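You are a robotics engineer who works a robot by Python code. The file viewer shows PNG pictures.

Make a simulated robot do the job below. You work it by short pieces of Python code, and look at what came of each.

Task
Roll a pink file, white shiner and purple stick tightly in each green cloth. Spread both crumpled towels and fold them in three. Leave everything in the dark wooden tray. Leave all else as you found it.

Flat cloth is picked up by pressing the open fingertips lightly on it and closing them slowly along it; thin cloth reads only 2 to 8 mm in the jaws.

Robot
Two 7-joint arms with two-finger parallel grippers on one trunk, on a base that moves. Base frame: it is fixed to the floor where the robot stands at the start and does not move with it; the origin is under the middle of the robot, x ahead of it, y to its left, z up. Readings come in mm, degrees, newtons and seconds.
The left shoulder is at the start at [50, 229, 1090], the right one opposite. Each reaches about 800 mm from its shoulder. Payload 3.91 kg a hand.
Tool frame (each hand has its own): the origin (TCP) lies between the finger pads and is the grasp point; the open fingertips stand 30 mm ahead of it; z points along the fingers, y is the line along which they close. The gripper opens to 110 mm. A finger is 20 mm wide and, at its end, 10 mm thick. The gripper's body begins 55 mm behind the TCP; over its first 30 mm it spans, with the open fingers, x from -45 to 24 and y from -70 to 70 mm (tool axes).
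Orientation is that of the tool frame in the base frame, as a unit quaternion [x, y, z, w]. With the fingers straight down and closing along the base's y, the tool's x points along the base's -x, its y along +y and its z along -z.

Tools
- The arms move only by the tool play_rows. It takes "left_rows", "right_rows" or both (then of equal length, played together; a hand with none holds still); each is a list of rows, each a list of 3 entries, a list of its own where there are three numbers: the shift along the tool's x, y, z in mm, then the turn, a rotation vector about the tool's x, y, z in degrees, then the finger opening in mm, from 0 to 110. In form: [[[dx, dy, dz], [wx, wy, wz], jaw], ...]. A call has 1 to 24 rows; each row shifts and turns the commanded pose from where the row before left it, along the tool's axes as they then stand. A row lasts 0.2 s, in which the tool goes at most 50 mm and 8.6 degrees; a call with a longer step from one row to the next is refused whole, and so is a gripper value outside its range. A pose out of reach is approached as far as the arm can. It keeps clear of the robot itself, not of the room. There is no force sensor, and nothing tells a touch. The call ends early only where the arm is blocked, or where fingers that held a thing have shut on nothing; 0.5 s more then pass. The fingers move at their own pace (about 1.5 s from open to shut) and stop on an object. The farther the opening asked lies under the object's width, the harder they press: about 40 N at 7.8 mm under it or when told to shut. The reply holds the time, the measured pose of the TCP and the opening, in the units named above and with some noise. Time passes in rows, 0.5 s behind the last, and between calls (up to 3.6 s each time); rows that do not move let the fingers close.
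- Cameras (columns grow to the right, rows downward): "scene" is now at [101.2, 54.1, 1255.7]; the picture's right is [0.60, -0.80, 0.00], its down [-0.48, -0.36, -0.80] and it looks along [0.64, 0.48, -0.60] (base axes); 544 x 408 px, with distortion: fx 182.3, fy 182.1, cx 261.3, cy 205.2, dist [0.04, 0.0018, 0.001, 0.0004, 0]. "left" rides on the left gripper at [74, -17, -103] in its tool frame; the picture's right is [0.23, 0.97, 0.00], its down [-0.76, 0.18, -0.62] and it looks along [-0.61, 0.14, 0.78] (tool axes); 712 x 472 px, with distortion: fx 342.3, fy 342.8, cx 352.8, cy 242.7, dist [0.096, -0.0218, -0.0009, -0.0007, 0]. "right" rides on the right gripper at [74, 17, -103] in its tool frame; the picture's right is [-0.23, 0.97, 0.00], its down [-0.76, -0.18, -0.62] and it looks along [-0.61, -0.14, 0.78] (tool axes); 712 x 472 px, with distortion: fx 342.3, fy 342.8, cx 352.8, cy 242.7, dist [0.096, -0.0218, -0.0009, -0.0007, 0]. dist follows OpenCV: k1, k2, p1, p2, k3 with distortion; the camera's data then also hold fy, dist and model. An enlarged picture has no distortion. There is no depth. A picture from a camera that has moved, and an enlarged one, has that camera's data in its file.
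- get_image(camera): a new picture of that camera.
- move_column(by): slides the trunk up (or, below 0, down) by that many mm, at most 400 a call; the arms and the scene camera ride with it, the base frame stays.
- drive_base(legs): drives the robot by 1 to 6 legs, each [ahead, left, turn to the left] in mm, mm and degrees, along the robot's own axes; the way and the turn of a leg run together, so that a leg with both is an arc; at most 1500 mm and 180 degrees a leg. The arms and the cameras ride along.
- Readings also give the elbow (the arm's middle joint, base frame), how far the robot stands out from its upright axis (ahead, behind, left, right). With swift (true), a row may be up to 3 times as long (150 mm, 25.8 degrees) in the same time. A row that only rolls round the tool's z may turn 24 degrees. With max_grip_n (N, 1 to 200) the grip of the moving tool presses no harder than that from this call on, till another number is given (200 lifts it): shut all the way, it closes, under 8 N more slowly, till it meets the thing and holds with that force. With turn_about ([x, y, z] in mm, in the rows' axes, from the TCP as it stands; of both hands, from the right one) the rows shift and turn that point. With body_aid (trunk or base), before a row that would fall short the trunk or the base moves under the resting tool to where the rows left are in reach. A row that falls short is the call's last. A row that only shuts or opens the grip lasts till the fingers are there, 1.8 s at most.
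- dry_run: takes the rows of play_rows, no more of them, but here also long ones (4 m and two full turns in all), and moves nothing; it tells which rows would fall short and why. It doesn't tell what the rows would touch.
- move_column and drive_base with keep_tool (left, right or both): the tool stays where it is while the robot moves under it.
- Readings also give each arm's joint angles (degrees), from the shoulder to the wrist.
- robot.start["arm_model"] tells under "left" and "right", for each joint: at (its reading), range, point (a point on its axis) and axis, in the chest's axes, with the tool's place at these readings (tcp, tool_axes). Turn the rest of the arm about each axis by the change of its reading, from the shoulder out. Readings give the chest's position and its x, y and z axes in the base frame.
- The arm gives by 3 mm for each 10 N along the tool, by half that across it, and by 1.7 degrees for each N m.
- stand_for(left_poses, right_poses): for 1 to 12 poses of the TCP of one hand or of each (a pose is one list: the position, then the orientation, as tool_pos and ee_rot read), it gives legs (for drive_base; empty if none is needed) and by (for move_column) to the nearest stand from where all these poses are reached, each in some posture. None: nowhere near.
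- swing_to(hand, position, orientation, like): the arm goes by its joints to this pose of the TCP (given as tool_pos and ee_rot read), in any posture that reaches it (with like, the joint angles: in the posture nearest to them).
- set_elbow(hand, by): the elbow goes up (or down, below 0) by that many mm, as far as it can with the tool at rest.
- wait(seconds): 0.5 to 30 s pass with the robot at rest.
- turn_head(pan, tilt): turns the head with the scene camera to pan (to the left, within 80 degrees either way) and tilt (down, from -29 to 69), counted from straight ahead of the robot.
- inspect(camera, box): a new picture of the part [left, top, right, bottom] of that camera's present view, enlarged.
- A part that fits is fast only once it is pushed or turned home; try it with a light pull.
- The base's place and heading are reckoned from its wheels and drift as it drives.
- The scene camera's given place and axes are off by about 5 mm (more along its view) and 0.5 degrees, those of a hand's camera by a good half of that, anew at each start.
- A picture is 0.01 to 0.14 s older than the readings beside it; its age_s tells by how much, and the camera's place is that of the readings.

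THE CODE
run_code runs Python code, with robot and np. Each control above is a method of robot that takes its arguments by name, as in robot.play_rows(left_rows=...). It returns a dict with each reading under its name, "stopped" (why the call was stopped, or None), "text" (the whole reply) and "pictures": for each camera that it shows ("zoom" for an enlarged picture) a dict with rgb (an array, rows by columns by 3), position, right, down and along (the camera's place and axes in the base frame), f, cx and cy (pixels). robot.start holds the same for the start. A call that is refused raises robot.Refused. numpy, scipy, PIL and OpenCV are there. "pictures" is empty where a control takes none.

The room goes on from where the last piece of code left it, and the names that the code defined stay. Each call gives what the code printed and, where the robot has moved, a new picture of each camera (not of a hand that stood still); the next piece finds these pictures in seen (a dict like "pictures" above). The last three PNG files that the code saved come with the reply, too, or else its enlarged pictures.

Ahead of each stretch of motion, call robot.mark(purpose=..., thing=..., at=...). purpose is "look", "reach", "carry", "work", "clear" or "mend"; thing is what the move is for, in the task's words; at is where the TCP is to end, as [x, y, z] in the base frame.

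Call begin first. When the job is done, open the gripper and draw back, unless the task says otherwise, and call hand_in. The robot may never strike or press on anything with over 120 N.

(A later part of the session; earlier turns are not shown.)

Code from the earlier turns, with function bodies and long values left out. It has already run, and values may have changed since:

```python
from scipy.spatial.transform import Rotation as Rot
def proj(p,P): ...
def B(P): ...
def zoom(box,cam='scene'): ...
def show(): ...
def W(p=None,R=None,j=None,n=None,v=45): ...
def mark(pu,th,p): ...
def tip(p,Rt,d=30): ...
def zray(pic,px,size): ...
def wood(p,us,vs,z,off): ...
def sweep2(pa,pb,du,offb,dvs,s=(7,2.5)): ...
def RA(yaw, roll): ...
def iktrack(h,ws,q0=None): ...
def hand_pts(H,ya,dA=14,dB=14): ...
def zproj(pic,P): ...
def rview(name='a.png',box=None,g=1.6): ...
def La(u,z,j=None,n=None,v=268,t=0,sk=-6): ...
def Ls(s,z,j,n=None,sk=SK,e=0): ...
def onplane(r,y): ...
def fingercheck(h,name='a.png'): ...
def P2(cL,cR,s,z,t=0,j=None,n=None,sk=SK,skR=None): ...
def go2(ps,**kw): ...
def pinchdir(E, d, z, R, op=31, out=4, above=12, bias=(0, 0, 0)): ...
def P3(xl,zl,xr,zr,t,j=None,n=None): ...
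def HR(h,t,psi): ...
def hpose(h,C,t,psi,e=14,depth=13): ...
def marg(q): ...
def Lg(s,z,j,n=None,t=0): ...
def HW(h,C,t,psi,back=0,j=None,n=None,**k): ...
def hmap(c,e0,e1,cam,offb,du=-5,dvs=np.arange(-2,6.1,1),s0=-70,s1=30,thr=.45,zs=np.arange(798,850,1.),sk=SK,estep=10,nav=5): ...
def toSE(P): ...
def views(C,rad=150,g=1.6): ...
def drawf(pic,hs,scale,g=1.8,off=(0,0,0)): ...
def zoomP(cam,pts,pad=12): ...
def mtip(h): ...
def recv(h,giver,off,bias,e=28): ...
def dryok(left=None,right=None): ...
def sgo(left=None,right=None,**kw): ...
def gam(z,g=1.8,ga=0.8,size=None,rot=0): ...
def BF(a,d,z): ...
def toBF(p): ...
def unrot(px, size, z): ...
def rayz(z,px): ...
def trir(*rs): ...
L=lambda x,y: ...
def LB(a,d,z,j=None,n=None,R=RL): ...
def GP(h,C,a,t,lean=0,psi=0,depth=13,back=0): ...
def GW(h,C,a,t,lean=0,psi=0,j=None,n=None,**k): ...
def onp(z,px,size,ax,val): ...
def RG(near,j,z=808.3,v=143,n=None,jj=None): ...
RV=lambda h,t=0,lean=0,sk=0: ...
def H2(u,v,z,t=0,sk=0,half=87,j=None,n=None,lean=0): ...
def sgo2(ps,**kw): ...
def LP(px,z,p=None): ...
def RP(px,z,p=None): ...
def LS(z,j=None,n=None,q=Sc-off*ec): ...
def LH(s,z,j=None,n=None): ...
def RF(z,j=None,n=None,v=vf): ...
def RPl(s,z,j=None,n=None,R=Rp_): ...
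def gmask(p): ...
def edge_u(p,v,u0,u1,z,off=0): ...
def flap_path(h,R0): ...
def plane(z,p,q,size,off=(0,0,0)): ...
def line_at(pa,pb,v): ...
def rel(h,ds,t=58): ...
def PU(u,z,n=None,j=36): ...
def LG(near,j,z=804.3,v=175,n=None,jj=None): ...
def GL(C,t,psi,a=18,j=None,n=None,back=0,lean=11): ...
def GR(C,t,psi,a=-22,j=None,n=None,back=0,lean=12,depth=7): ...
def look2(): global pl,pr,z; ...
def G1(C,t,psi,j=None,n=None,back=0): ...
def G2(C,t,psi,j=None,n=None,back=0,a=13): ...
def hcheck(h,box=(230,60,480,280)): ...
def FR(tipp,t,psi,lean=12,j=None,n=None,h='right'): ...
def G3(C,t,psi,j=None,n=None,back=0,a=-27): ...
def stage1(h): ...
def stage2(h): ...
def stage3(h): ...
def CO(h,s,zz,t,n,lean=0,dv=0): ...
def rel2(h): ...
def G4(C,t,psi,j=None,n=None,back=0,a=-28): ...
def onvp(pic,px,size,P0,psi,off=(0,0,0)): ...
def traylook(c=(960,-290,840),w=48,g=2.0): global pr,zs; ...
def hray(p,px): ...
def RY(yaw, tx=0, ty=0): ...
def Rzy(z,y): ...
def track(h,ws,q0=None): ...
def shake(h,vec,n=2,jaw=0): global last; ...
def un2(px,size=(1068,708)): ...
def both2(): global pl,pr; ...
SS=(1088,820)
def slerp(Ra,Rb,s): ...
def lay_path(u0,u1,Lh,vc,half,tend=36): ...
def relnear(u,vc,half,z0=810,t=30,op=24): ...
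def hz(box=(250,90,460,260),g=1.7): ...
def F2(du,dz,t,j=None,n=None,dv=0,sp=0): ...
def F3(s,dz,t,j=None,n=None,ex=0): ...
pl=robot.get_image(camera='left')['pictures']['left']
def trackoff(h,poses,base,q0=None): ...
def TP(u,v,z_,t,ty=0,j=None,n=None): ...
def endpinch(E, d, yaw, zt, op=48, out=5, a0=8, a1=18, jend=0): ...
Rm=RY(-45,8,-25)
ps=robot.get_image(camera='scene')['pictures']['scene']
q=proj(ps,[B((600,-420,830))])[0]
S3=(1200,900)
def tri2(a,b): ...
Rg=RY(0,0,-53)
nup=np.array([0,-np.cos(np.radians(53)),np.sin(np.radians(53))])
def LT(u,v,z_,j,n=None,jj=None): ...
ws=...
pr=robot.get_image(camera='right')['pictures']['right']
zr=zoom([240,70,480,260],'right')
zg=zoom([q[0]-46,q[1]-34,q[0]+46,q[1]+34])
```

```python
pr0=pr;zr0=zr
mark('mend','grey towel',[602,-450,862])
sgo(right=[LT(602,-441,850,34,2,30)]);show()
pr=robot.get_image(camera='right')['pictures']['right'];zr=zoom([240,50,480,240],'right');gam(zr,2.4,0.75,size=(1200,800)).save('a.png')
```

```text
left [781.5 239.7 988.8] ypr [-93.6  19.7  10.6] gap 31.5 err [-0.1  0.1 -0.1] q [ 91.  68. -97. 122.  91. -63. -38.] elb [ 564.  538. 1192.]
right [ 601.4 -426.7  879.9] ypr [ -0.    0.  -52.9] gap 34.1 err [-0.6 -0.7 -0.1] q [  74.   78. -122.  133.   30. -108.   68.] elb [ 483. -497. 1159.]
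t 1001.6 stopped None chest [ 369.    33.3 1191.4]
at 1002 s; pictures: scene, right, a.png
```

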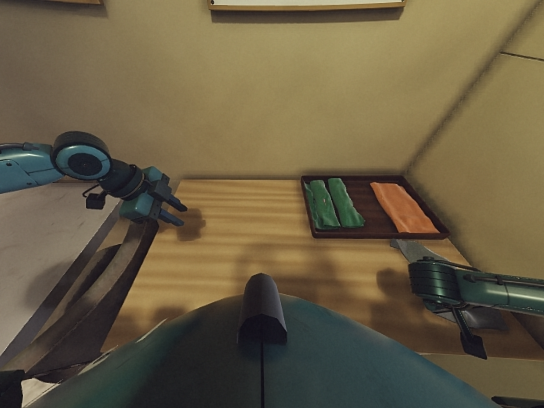

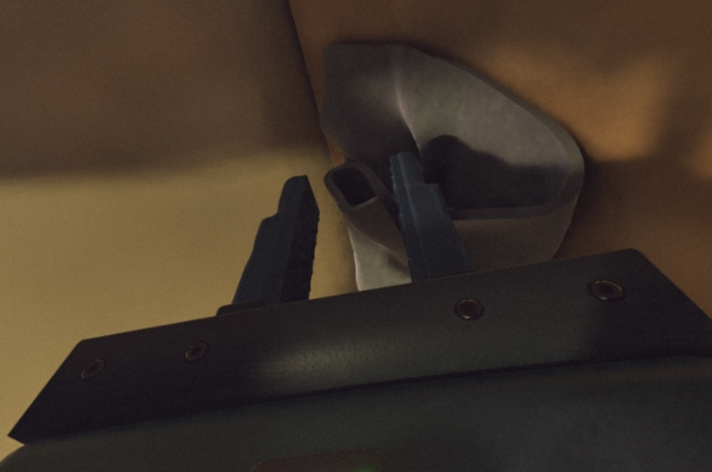

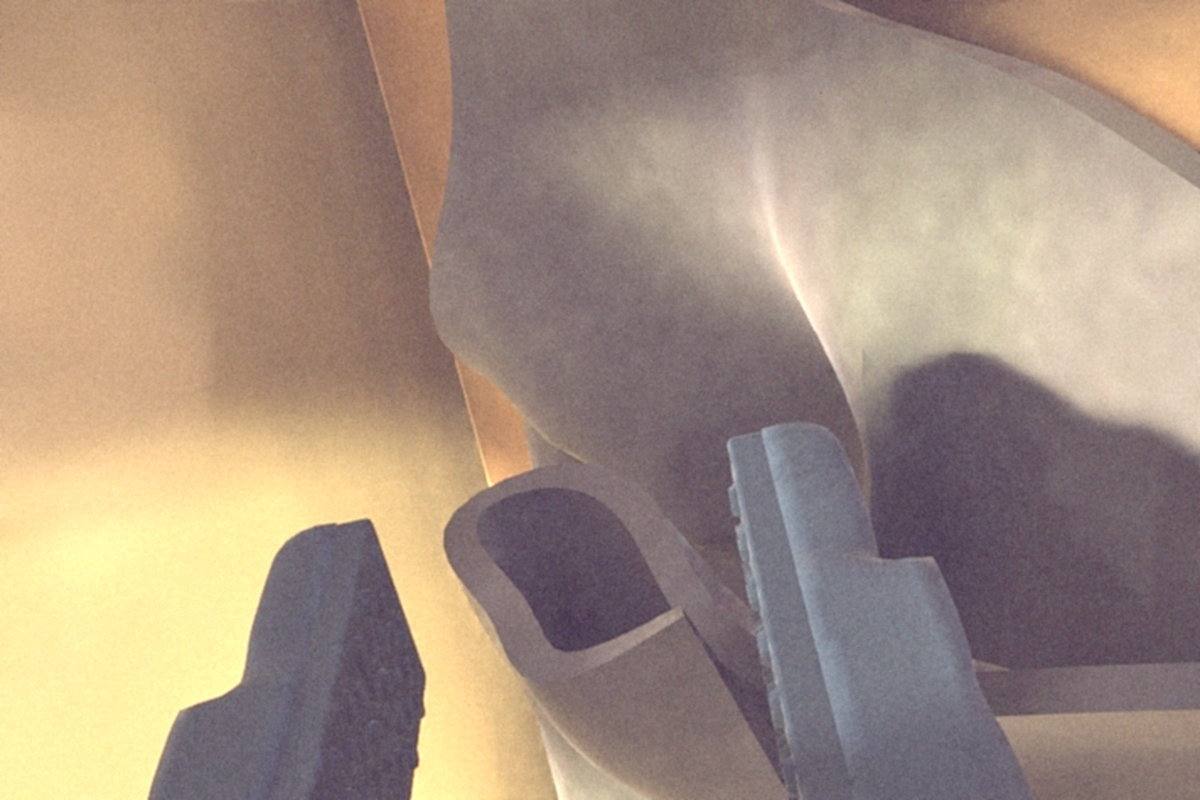

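```python
S4=(1200,800)
for nm,px in dict(apex=(455,510),right=(560,465),left=(530,680),corner=(682,610),base=(720,590),centre=(570,570)).items():
    o,d=zray(zr,px,S4);print(nm,[(o+d*(u-o[0])/d[0]).round().tolist() for u in(598,605,612)])
print(trir(zray(zr,(470,495),S4),zray(zr0,(452,530),S4)), trir(zray(zr,(430,300),S4),zray(zr0,(412,250),S4)))
```

```text
apex [[598.0, -469.0, 862.0], [605.0, -483.0, 856.0], [612.0, -496.0, 849.0]]
right [[598.0, -466.0, 850.0], [605.0, -480.0, 842.0], [612.0, -493.0, 834.0]]
left [[598.0, -434.0, 877.0], [605.0, -444.0, 872.0], [612.0, -454.0, 867.0]]
corner [[598.0, -431.0, 862.0], [605.0, -441.0, 855.0], [612.0, -450.0, 849.0]]
base [[598.0, -431.0, 858.0], [605.0, -440.0, 851.0], [612.0, -450.0, 844.0]]
centre [[598.0, -447.0, 863.0], [605.0, -458.0, 857.0], [612.0, -469.0, 850.0]]
(array([ 584.8, -444.3,  872.1]), [0.5, 0.5]) (array([ 617.9, -585.5,  798. ]), [0.2, 0.2])
at 1002 s; pictures: none, as the robot has not moved
```

```python
Rv=RY(0,0,-8)
ws=[W(tip(np.array([606,-445,882.]),RY(0,0,-40)),RY(0,0,-40),44),W(tip(np.array([618,-472,885.]),Rv),Rv,44)]
track('right',ws)
mark('reach','grey towel',[618,-472,885])
sgo(right=ws);show()
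pr1=pr;zr1=zr
pr=robot.get_image(camera='right')['pictures']['right'];zr=zoom([220,20,490,220],'right');gam(zr,2.4,0.75,size=(1200,800)).save('a.png')
q=proj(ps,[B((615,-470,840))])[0];zg=zoom([q[0]-46,q[1]-34,q[0]+46,q[1]+34]);gam(zg,1.9,0.8,size=(1200,900)).save('b.png')
```

```text
right [ 606. -426.  905.] [  80.   90. -116.  137.   38.  -99.   55.] err 0.0 elb [ 426. -507. 1180.]
right [ 618. -468.  915.] [  89.  108. -108.  122.   72.  -77.   17.] err 0.0 elb [ 335. -496. 1186.]
left [781.4 239.5 988.9] ypr [-93.6  19.7  10.6] gap 31.5 err [-0.2 -0.1  0. ] q [ 91.  68. -97. 122.  91. -63. -38.] elb [ 564.  538. 1192.]
right [ 617.2 -468.1  914. ] ypr [-0.2  0.1 -7.8] gap 44.2 err [-0.8 -0.3 -0.7] q [  86.  108. -105.  122.   73.  -76.   17.] elb [ 335. -496. 1191.]
t 1003.2 stopped None chest [ 368.8   33.  1191.4]
at 1004 s; pictures: scene, right, a.png, b.png
```

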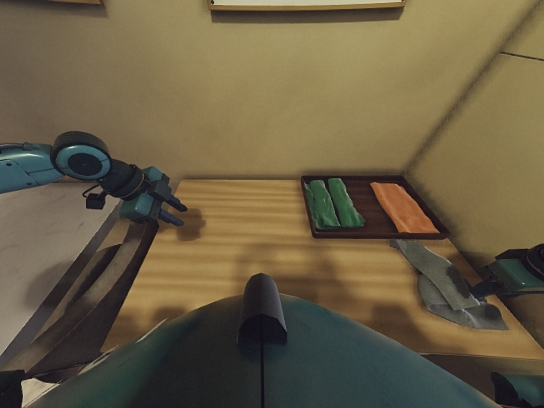

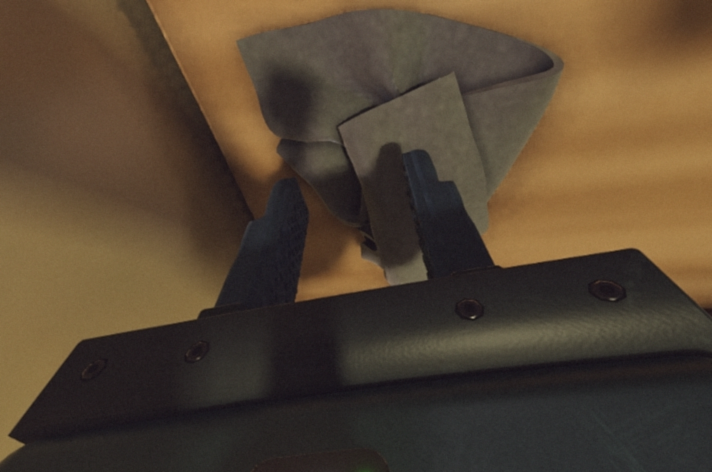

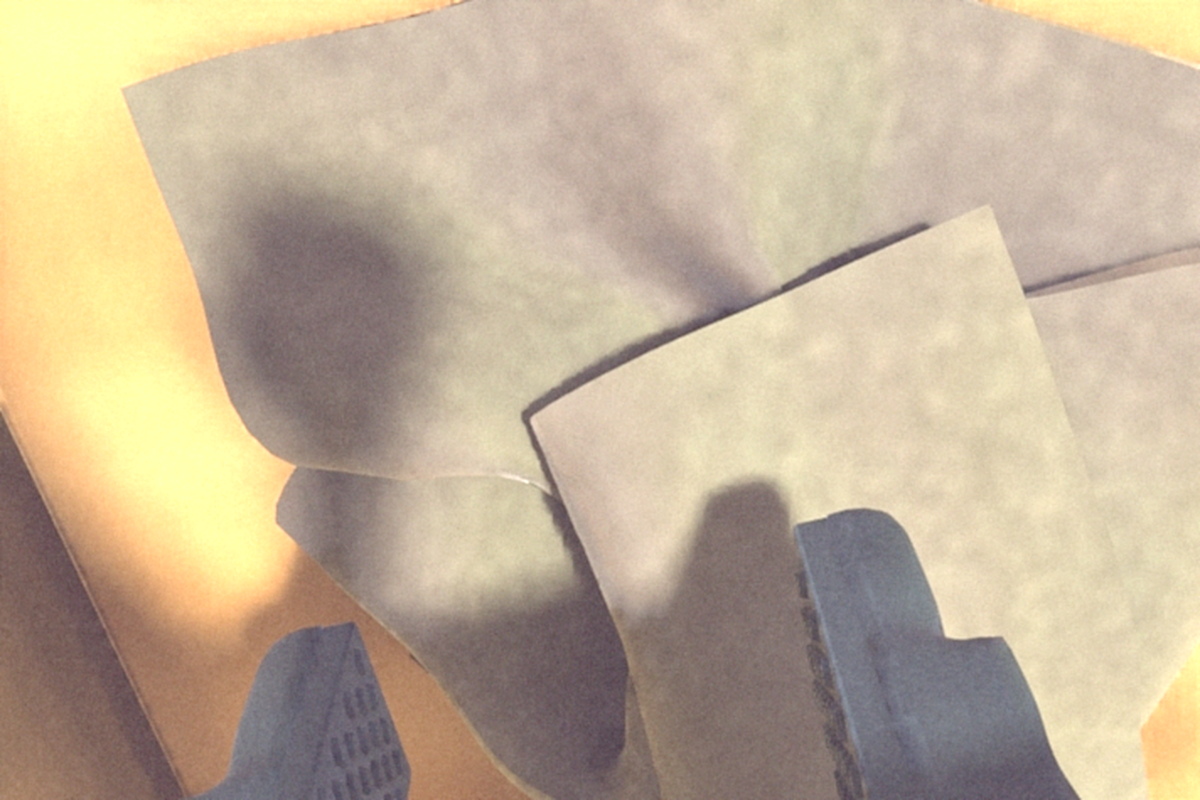

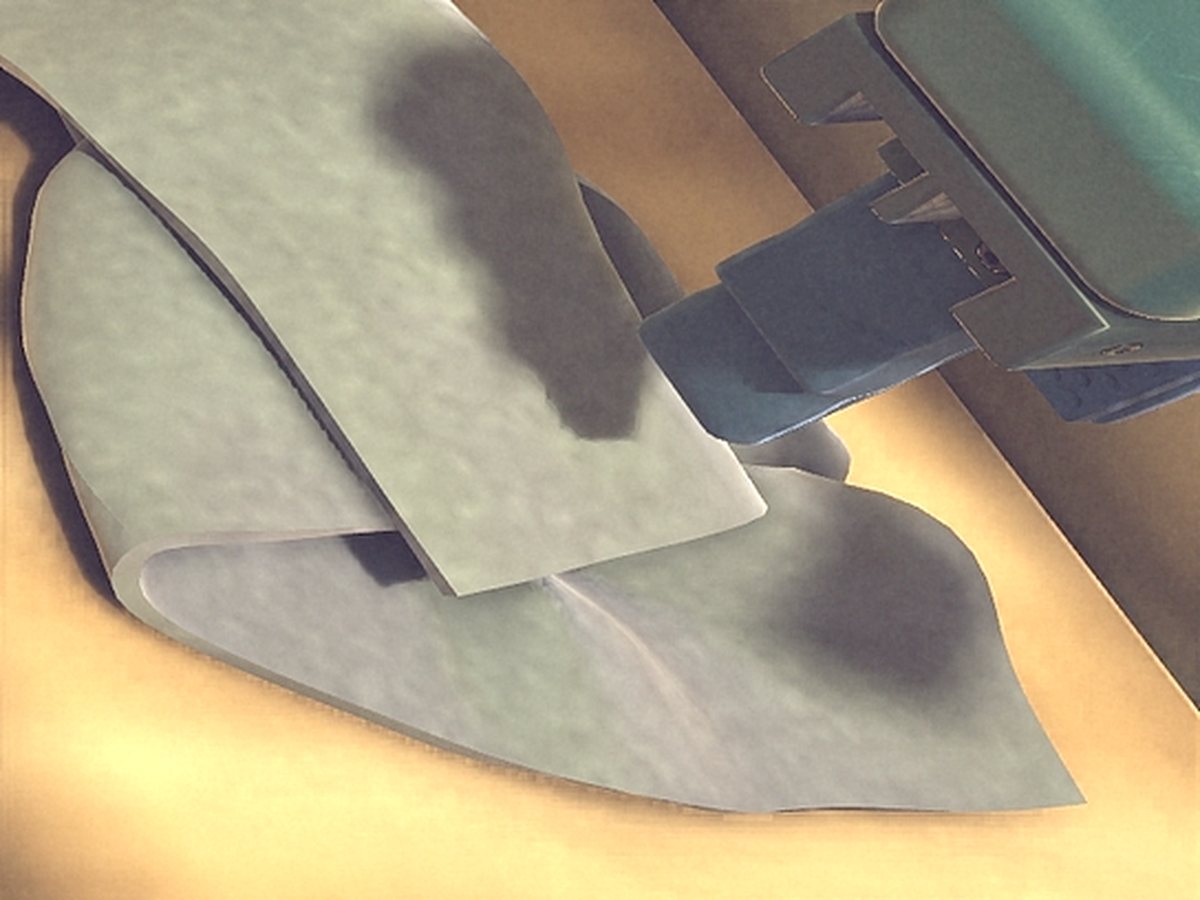

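```python
def tri3(a,b): return trir(zray(zr,a,S4),zray(zg,b,S3))
for nm,a,b in(('A',(989,206),(457,596)),('fold',(530,418),(766,511)),('C',(122,89),(1085,802)),('mid edge',(1040,298),(345,532)),('mid edge',(1150,275),(290,531)),('flap edge',(1060,400),(385,490)),('flap near',(760,302),(620,556))):
    P,e=tri3(a,b);print(nm,P.round(1),e)
for px in((1040,298),(1100,285)):
    o,d=zray(zr,px,S4);print([(o+d*(zz-o[2])/d[2]).round(1).tolist() for zz in(814,818,822)])
```

```text
A [ 592.7 -425.9  835.7] [0.0, 0.0]
fold [ 602.7 -480.8  848.1] [0.2, 0.2]
C [ 561.3 -527.6  822.4] [0.6, 0.6]
mid edge [ 606.3 -420.   827.3] [0.5, 0.5]
mid edge [ 605.7 -407.7  829.5] [0.1, 0.1]
flap edge [ 611.2 -419.4  842.8] [2.2, 2.2]
flap near [ 596.2 -452.   844.4] [0.6, 0.6]
[[611.3, -418.9, 814.0], [610.0, -419.2, 818.0], [608.6, -419.6, 822.0]]
[[611.1, -411.4, 814.0], [609.8, -411.9, 818.0], [608.4, -412.4, 822.0]]
at 1004 s; pictures: none, as the robot has not moved
```

```python
oh,dh=zray(zr,(122,89),S4);print([(oh+dh*(zz-oh[2])/dh[2]).round(1) for zz in(802,806)], onp(zg,(1085,802),S3,2,806))
# table edge as a second check
for px in((0,405),(90,590),(185,795)):
    o,d=zray(zr,px,S4);print('edge hand',(o+d*(802.5-o[2])/d[2]).round(1))
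for px in((655,0),(800,195),(1100,585),(1199,708)): print('edge scene',onp(zg,px,S3,2,802.5).round(1))
print(onp(zg,(457,596),S3,2,826),oh)
```

```text
[array([ 563.8, -537.3,  802. ]), array([ 563.4, -535.4,  806. ])] [ 563.3 -545.3  806. ]
edge hand [ 601.3 -577.6  802.5]
edge hand [ 634.7 -578.   802.5]
edge hand [ 679.3 -579.6  802.5]
edge scene [ 721.9 -586.5  802.5]
edge scene [ 677.  -584.7  802.5]
edge scene [ 600.  -583.5  802.5]
edge scene [ 578.7 -584.   802.5]
[ 594.9 -434.7  826. ] [ 543.4 -436.3 1012.6]
at 1004 s; pictures: none, as the robot has not moved
```

```python
def tri3(a,b,off=(0,8,0)):
    o,d=zray(zg,b,S3);return trir(zray(zr,a,S4),(o+np.array(off),d))
for nm,a,b in(('A',(989,206),(457,596)),('fold',(530,418),(766,511)),('C',(122,89),(1085,802)),('mid edge',(1040,298),(345,532)),('mid edge',(1150,275),(290,531)),('flap near',(760,302),(620,556))):
    P,e=tri3(a,b);print(nm,P.round(1),e)
# the same corner from the first slanted view
o,d=zray(zr,(989,206),S4);print([(o+d*(zz-o[2])/d[2]).round(1).tolist() for zz in(820,824,828)])
```

```text
A [ 594.8 -425.4  827.5] [0.2, 0.2]
fold [ 605.7 -483.3  838.2] [0.3, 0.3]
C [ 563.  -533.9  809.1] [0.2, 0.2]
mid edge [ 608.7 -419.3  819.2] [0.8, 0.8]
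mid edge [ 608.  -406.5  821.7] [0.4, 0.4]
flap near [ 598.6 -452.8  835.5] [0.3, 0.3]
[[597.1, -425.0, 820.0], [595.9, -425.2, 824.0], [594.8, -425.5, 828.0]]
at 1004 s; pictures: none, as the robot has not moved
```

```python
Rm=RY(0,0,-35)
ws=[W(tip(np.array([604,-425,872.]),Rm),Rm,30),LT(598,-404,838,30,3),LT(598,-424,822,30,2),LT(598,-439,811.5,30,2)]
track('right',ws)
mark('reach','grey towel',[598,-448,824])
sgo(right=ws);show()
pr=robot.get_image(camera='right')['pictures']['right'];zr=zoom([240,70,480,260],'right');gam(zr,2.4,0.75,size=(1200,800)).save('a.png')
```

```text
right [ 604. -408.  897.] [  78.   90. -114.  138.   41.  -96.   57.] err 0.0 elb [ 428. -507. 1179.]
right [ 598. -389.  868.] [  68.   70. -120.  133.   34. -113.   77.] err 0.0 elb [ 521. -484. 1137.]
right [ 598. -409.  852.] [  68.   72. -122.  130.   31. -109.   75.] err 0.0 elb [ 511. -488. 1139.]
right [ 598. -424.  842.] [  67.   73. -123.  127.   29. -105.   73.] err 0.0 elb [ 504. -490. 1141.]
left [781.6 239.8 988.8] ypr [-93.6  19.7  10.6] gap 31.5 err [-0.   0.1 -0.1] q [ 91.  68. -97. 122.  91. -63. -38.] elb [ 564.  538. 1192.]
right [ 597.3 -424.1  841.7] ypr [ -0.2   0.2 -53.1] gap 29.1 err [-0.7 -0.   0.2] q [  69.   73. -125.  127.   29. -105.   74.] elb [ 506. -489. 1142.]
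t 1006.3 stopped None chest [ 368.9   33.7 1191.2]
at 1006 s; pictures: scene, right, a.png
```

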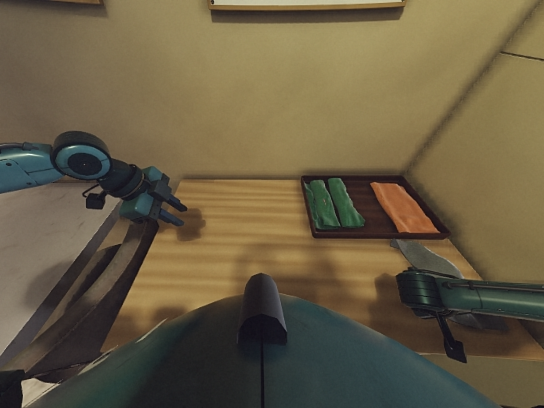

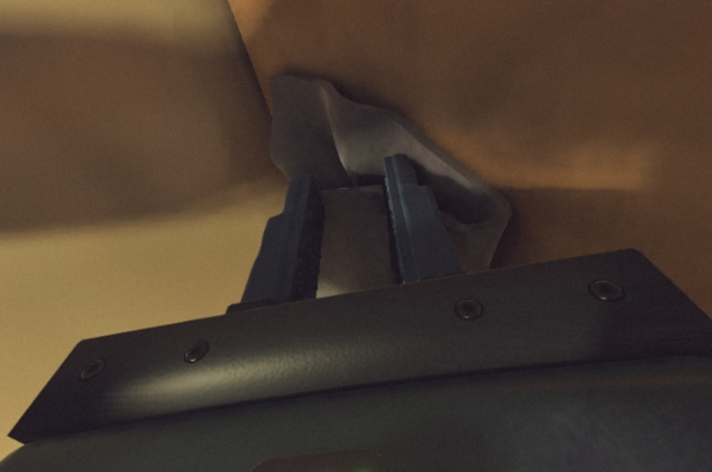

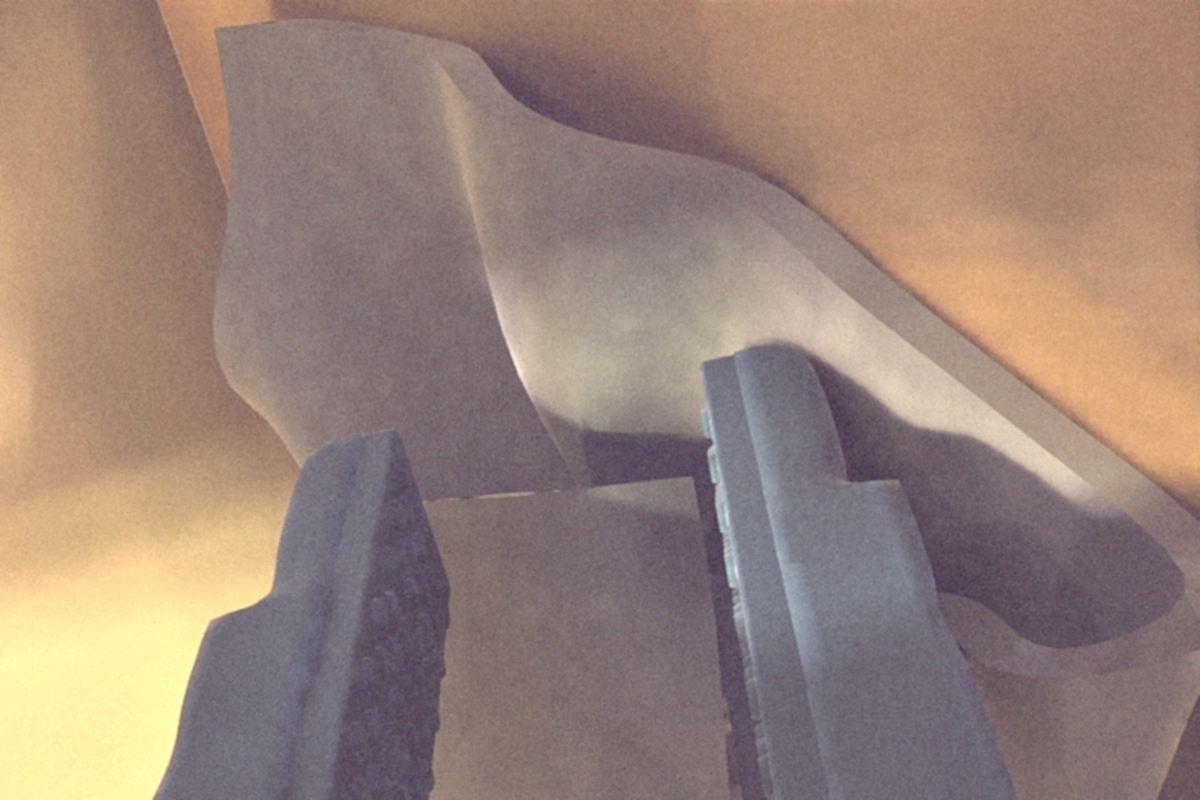

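```python
ws=[LT(598.5,-440,813,24,1),LT(598.5,-441,815,18,1),LT(598.5,-441.5,817,12,1),LT(598.5,-442,819,0,2,4),W(n=3)]
sgo(right=ws,max_grip_n=20);show()
mark('carry','grey towel',[600,-425,875])
R=RY(0,0,-45)
sgo(right=[W(tip(np.array([600,-432,875.]),R),R,0,n=3)]);show()
pr=robot.get_image(camera='right')['pictures']['right'];zr=zoom([200,40,520,260],'right');gam(zr,2.4,0.75,size=(1200,800)).save('a.png')
```

```text
left [781.6 239.8 988.8] ypr [-93.6  19.7  10.6] gap 31.5 err [-0.   0.1 -0.1] q [ 91.  68. -97. 122.  91. -63. -38.] elb [ 564.  538. 1192.]
right [ 597.3 -418.6  837.9] ypr [ -0.3   0.1 -53.2] gap 3.9 err [-1.2  0.6 -0.8] q [  68.   72. -124.  127.   30. -106.   75.] elb [ 512. -487. 1138.]
t 1008.4 stopped None chest [ 368.9   33.6 1191.1]
left [781.6 239.6 988.8] ypr [-93.6  19.7  10.6] gap 31.5 err [ 0.   0.  -0.1] q [ 91.  68. -97. 122.  91. -63. -38.] elb [ 564.  538. 1192.]
right [ 599.2 -409.9  895.8] ypr [ -0.    0.2 -45.2] gap 3.9 err [-0.8  0.8 -0.4] q [  76.   83. -118.  138.   35. -105.   64.] elb [ 460. -503. 1169.]
t 1009.5 stopped None chest [ 369.    33.5 1191.1]
at 1009 s; pictures: scene, right, a.png
```

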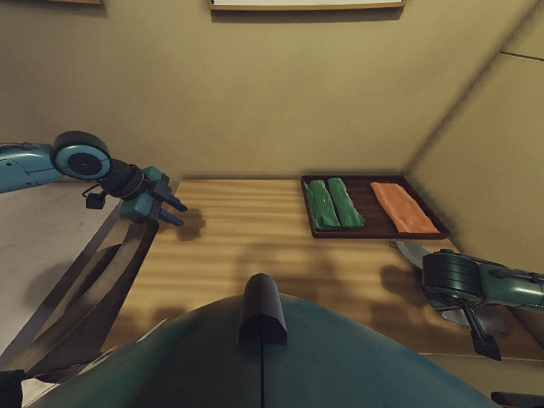

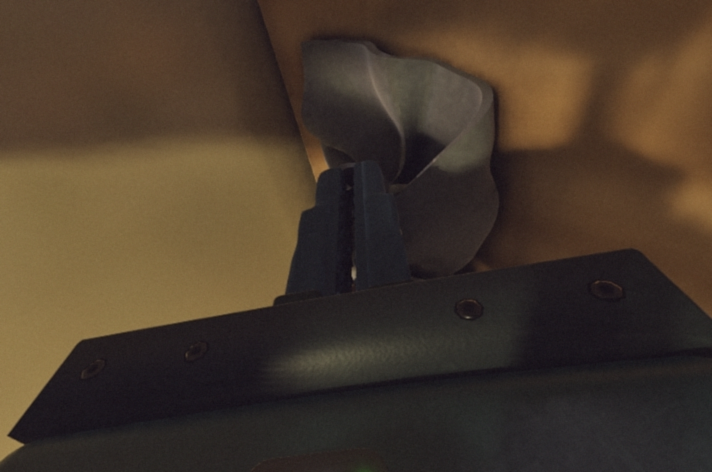

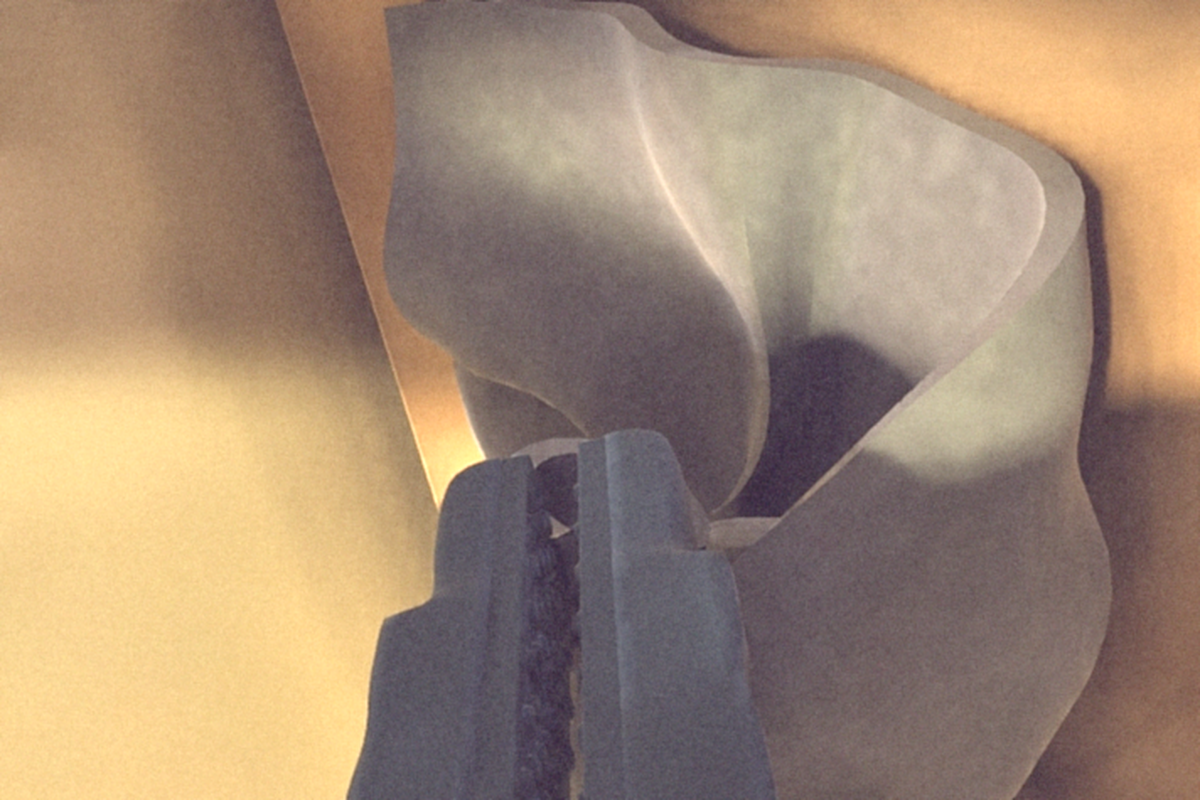

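```python
Ra=RY(15,10,-20);Rb=RY(50,10,5);Rc=RV('right',10,20,0)
wr=[W(tip(np.array([650,-420,1020.]),Ra),Ra,0),W(tip(np.array([710,-330,1200.]),Rb),Rb,0),W(tip(np.array([760,-50,1262.]),Rc),Rc,0,v=40)]
RLs=RV('left',0,68,0)
wl=[W(n=1),W(n=1),W(tip(np.array([740,150,1050.]),RLs),RLs,30)]
track('right',wr);track('left',wl)
mark('carry','grey towel',[760,-50,1262])
sgo(right=wr,left=wl);show()
z=views(np.array([760,-30,1060]),rad=230,g=1.4);both2()
```

```text
right [ 645. -410. 1048.] [ 100.  104.  -90.  139.   73. -100.   15.] err 0.0 elb [ 358. -501. 1182.]
right [ 705. -333. 1229.] [ 116.   78.  -74.  112.  111. -115.   -9.] err 0.0 elb [ 484. -496. 1234.]
right [ 755.  -60. 1290.] [116.  37. -70. 101. 117. -97. -18.] err 0.0 elb [ 642. -370. 1312.]
left [ 740.  178. 1061.] [ 76.  76. -86. 121. 147. -45. -76.] err 0.0 elb [ 520.  556. 1169.]
left [ 740.2  178.  1061.5] ypr [-89.2  68.2  -0.5] gap 31.5 err [0.2 0.2 0.3] q [ 74.  76. -84. 121. 147. -45. -76.] elb [ 519.  556. 1168.]
right [ 754.8  -59.6 1288.4] ypr [ 93.5  19.9 -10.7] gap 3.6 err [-0.3  0.6 -1.4] q [118.  37. -72. 101. 118. -95. -18.] elb [ 638. -374. 1317.]
t 1013.4 stopped None chest [ 368.9   33.6 1191.6]
at 1015 s; pictures: scene, right, left, b.png, a.png
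```

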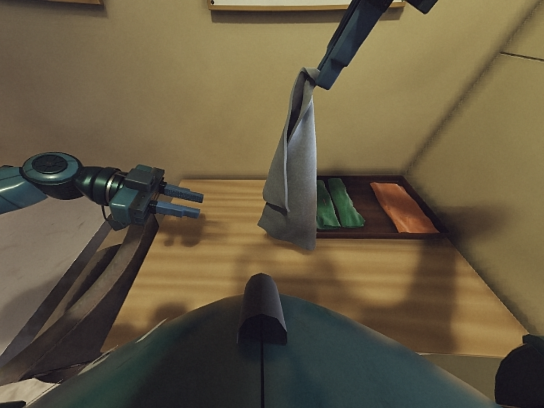

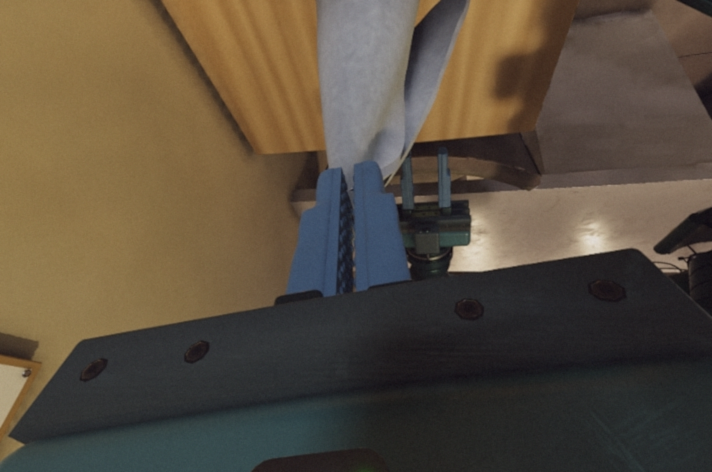

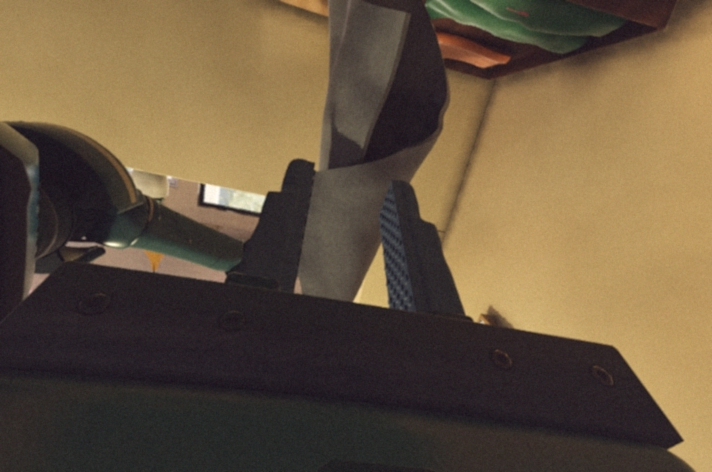

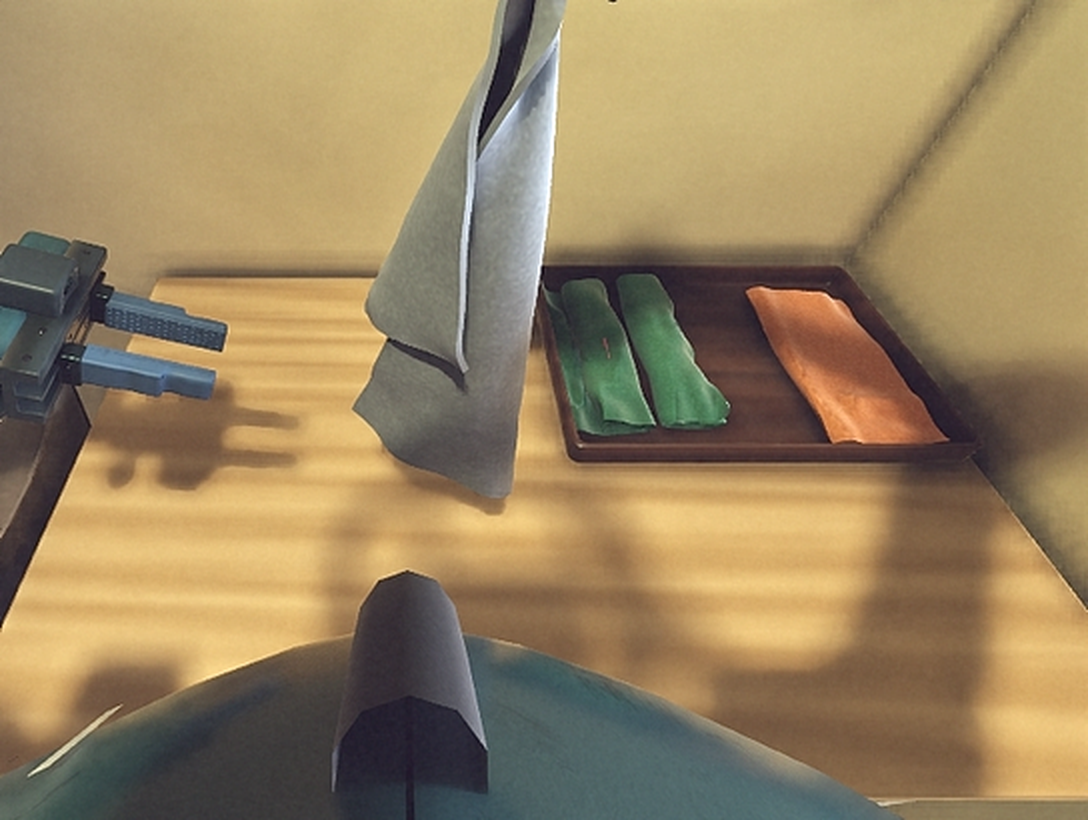

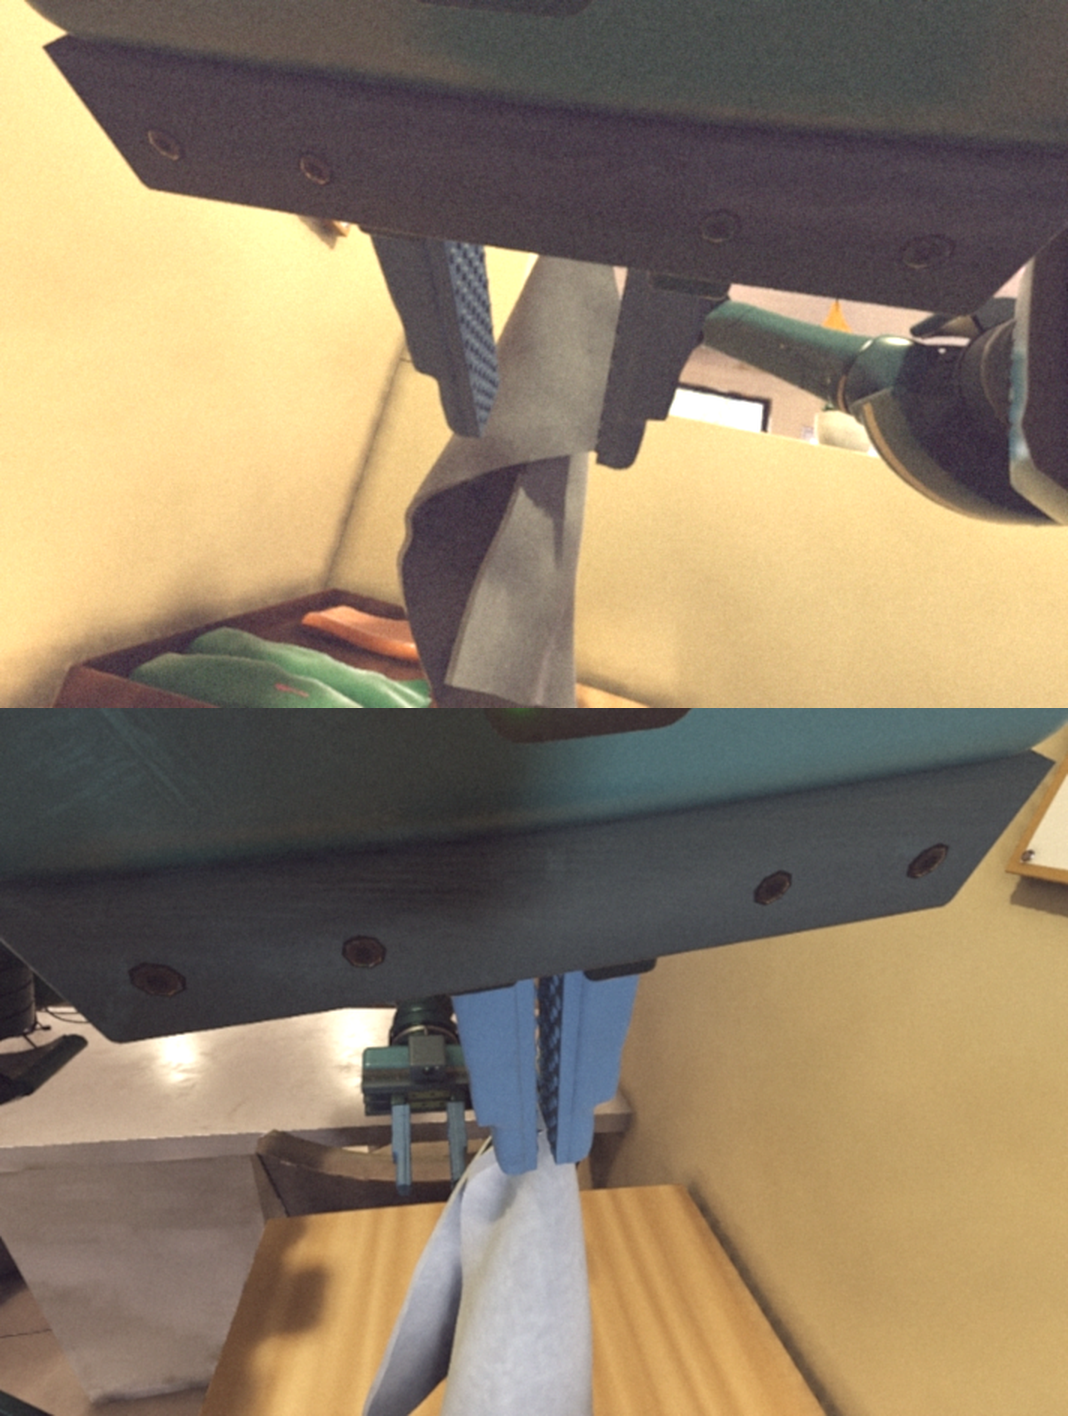

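```python
print(trir(zray(z,(465,372),SS),hray(pl,un2((597,452)))),trir(zray(z,(465,372),SS),hray(pr,un2((365,700)))))
R=Rc@Rot.from_euler('z',100,degrees=True).as_matrix()
wr=[W(tip(np.array([775,-45,1262.]),R),R,0),W(n=4)];track('right',wr)
mark('work','grey towel',[775,-45,1262])
sgo(right=wr);show()
z=views(np.array([770,0,1060]),rad=150,g=1.4);both2()
```

```text
(array([ 721.8,   -9.1, 1059.6]), [1.3, 1.3]) (array([ 702.4,  -10.7, 1075. ]), [5.4, 5.4])
right [ 770.  -55. 1290.] [128.  37. -87.  98. 124. -88.  75.] err 0.0 elb [ 616. -370. 1353.]
left [ 740.2  178.2 1061.3] ypr [-89.2  68.1  -0.7] gap 31.5 err [0.2 0.4 0.1] q [ 74.  76. -84. 121. 147. -45. -76.] elb [ 519.  556. 1167.]
right [ 769.3  -54.9 1288.8] ypr [-9.4  6.5 21.1] gap 3.6 err [-0.8  0.4 -1. ] q [128.  37. -86.  98. 124. -88.  76.] elb [ 618. -370. 1351.]
t 1018.6 stopped None chest [ 368.9   33.6 1191. ]
at 1020 s; pictures: scene, right, b.png, a.png
```

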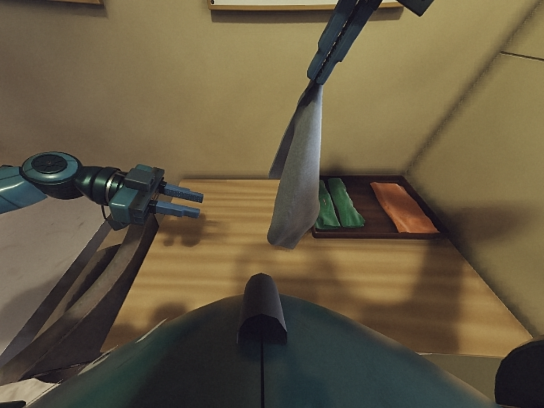

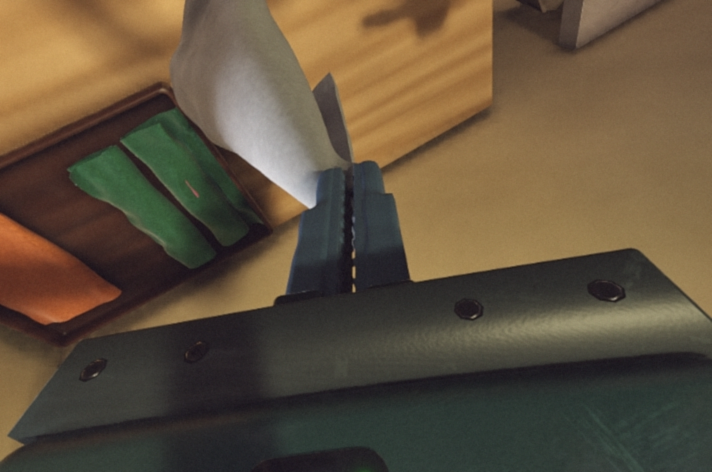

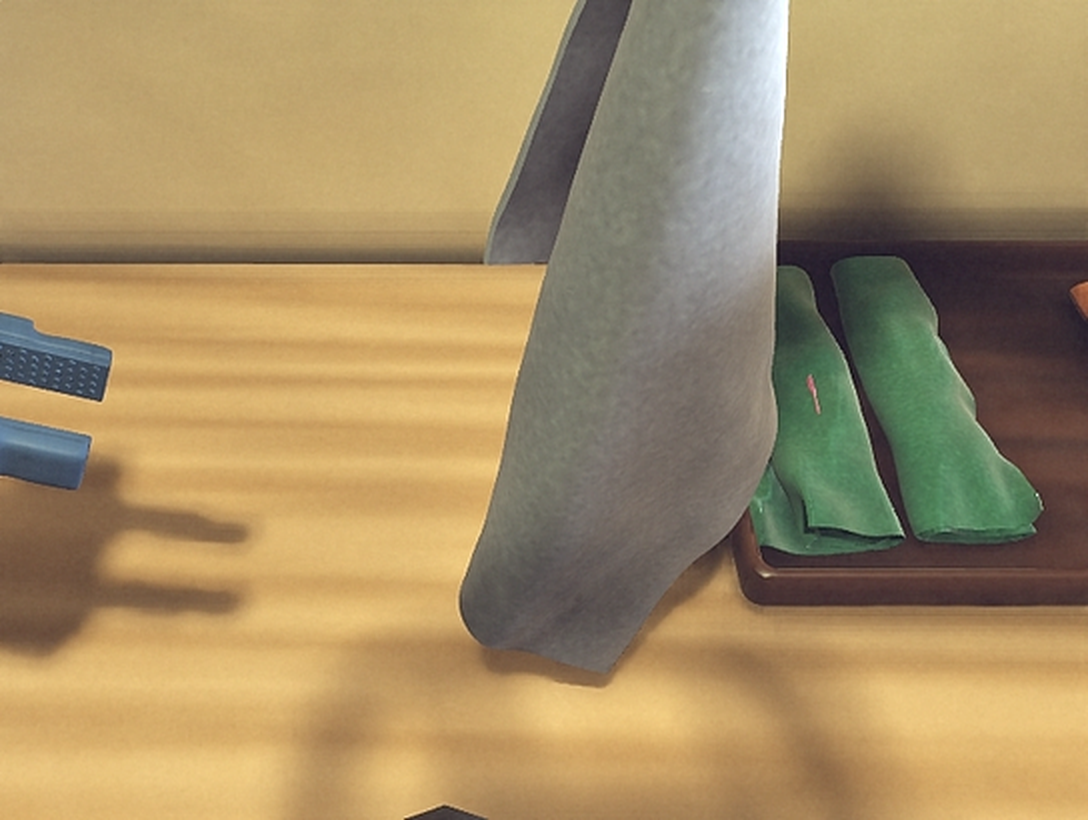

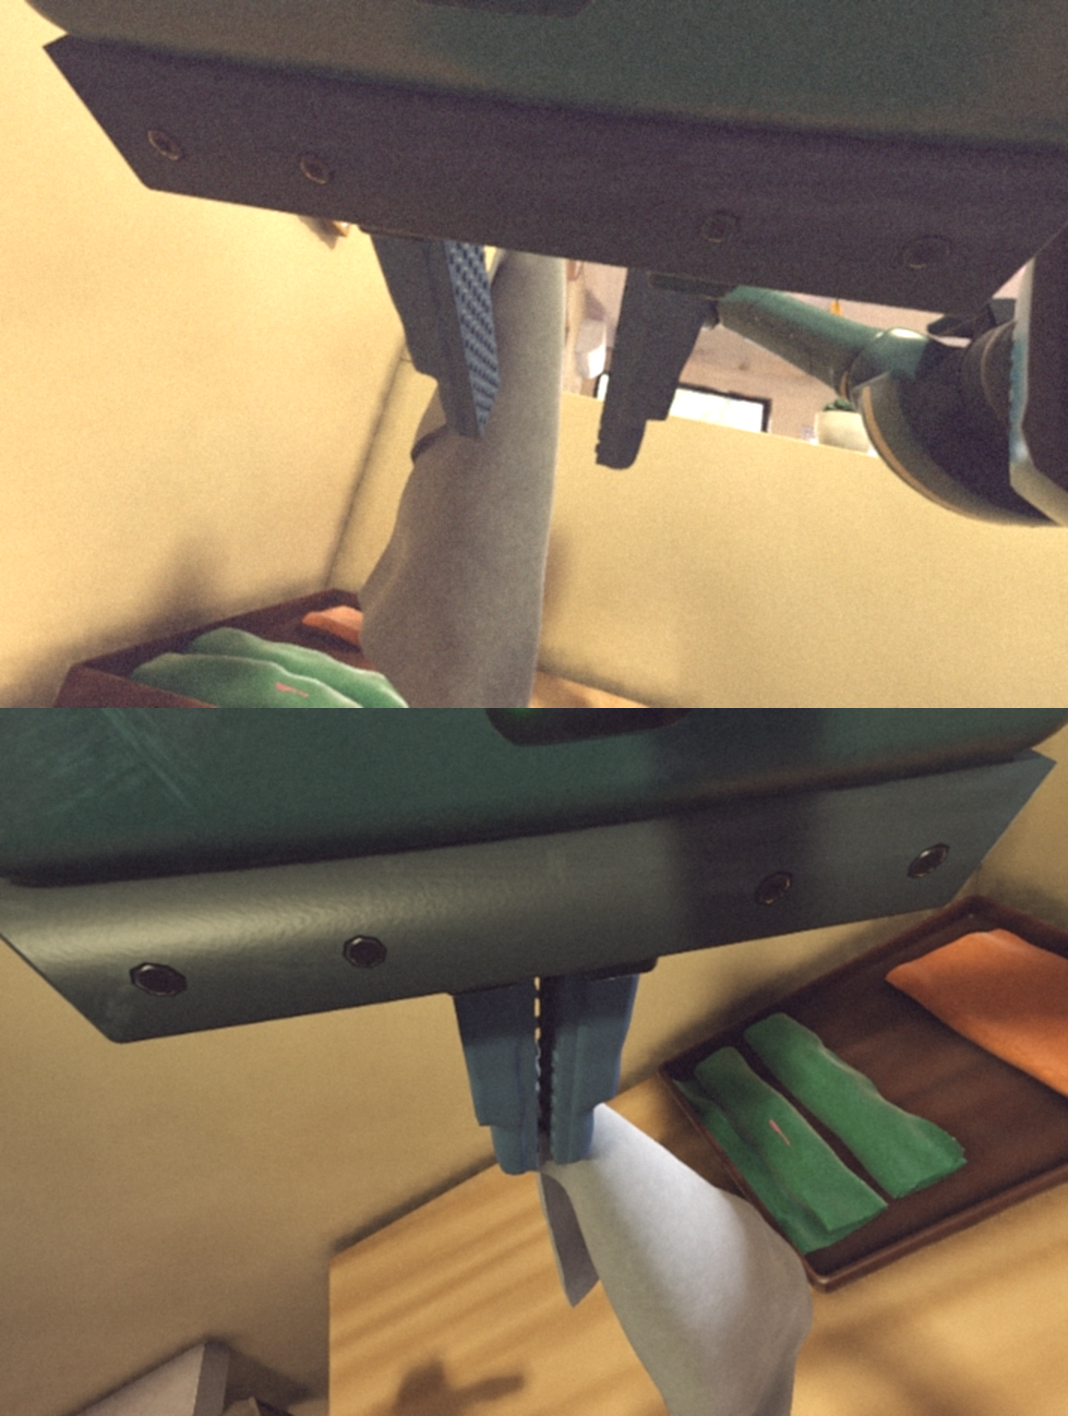

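```python
rs=zray(z,(486,264),SS);Bc,e=trir(rs,hray(pr,un2((572,597))));print(Bc,e)
print('hem',trir(zray(z,(545,264),SS),hray(pr,un2((598,570)))),trir(rs,hray(pl,un2((413,455)))))
RL=RV('left',0,72,15);al=RL[:,2]
g=Bc+[3,-3,0]+28*al+[0,0,10]
ws=[W(tip(g-85*al,RL),RL,24)];track('left',ws)
mark('reach','grey towel',g)
sgo(left=ws,max_grip_n=20);show()
z=views(np.array([790,10,1050]),rad=110,g=1.4);both2()
```

```text
[ 801.4    8.8 1068.5] [2.6, 2.6]
hem (array([ 808.1,  -13.1, 1064. ]), [0.3, 0.3]) (array([ 828.9,    7.9, 1039.9]), [5.7, 5.7])
left [ 783.   86. 1105.] [  94.   61. -100.  126.  127.  -15.  -42.] err 0.0 elb [ 592.  522. 1199.]
left [ 782.8   85.2 1105.6] ypr [-74.5  71.9  -0.7] gap 23.9 err [-0.2 -0.6  0.2] q [ 93.  61. -99. 125. 126. -16. -40.] elb [ 593.  522. 1196.]
right [ 769.2  -54.9 1288.8] ypr [-9.4  6.5 21.1] gap 3.6 err [-0.9  0.3 -1. ] q [128.  37. -86.  98. 124. -88.  76.] elb [ 618. -370. 1351.]
t 1021.4 stopped None chest [ 368.7   33.6 1191.5]
at 1023 s; pictures: scene, left, b.png, a.png
```

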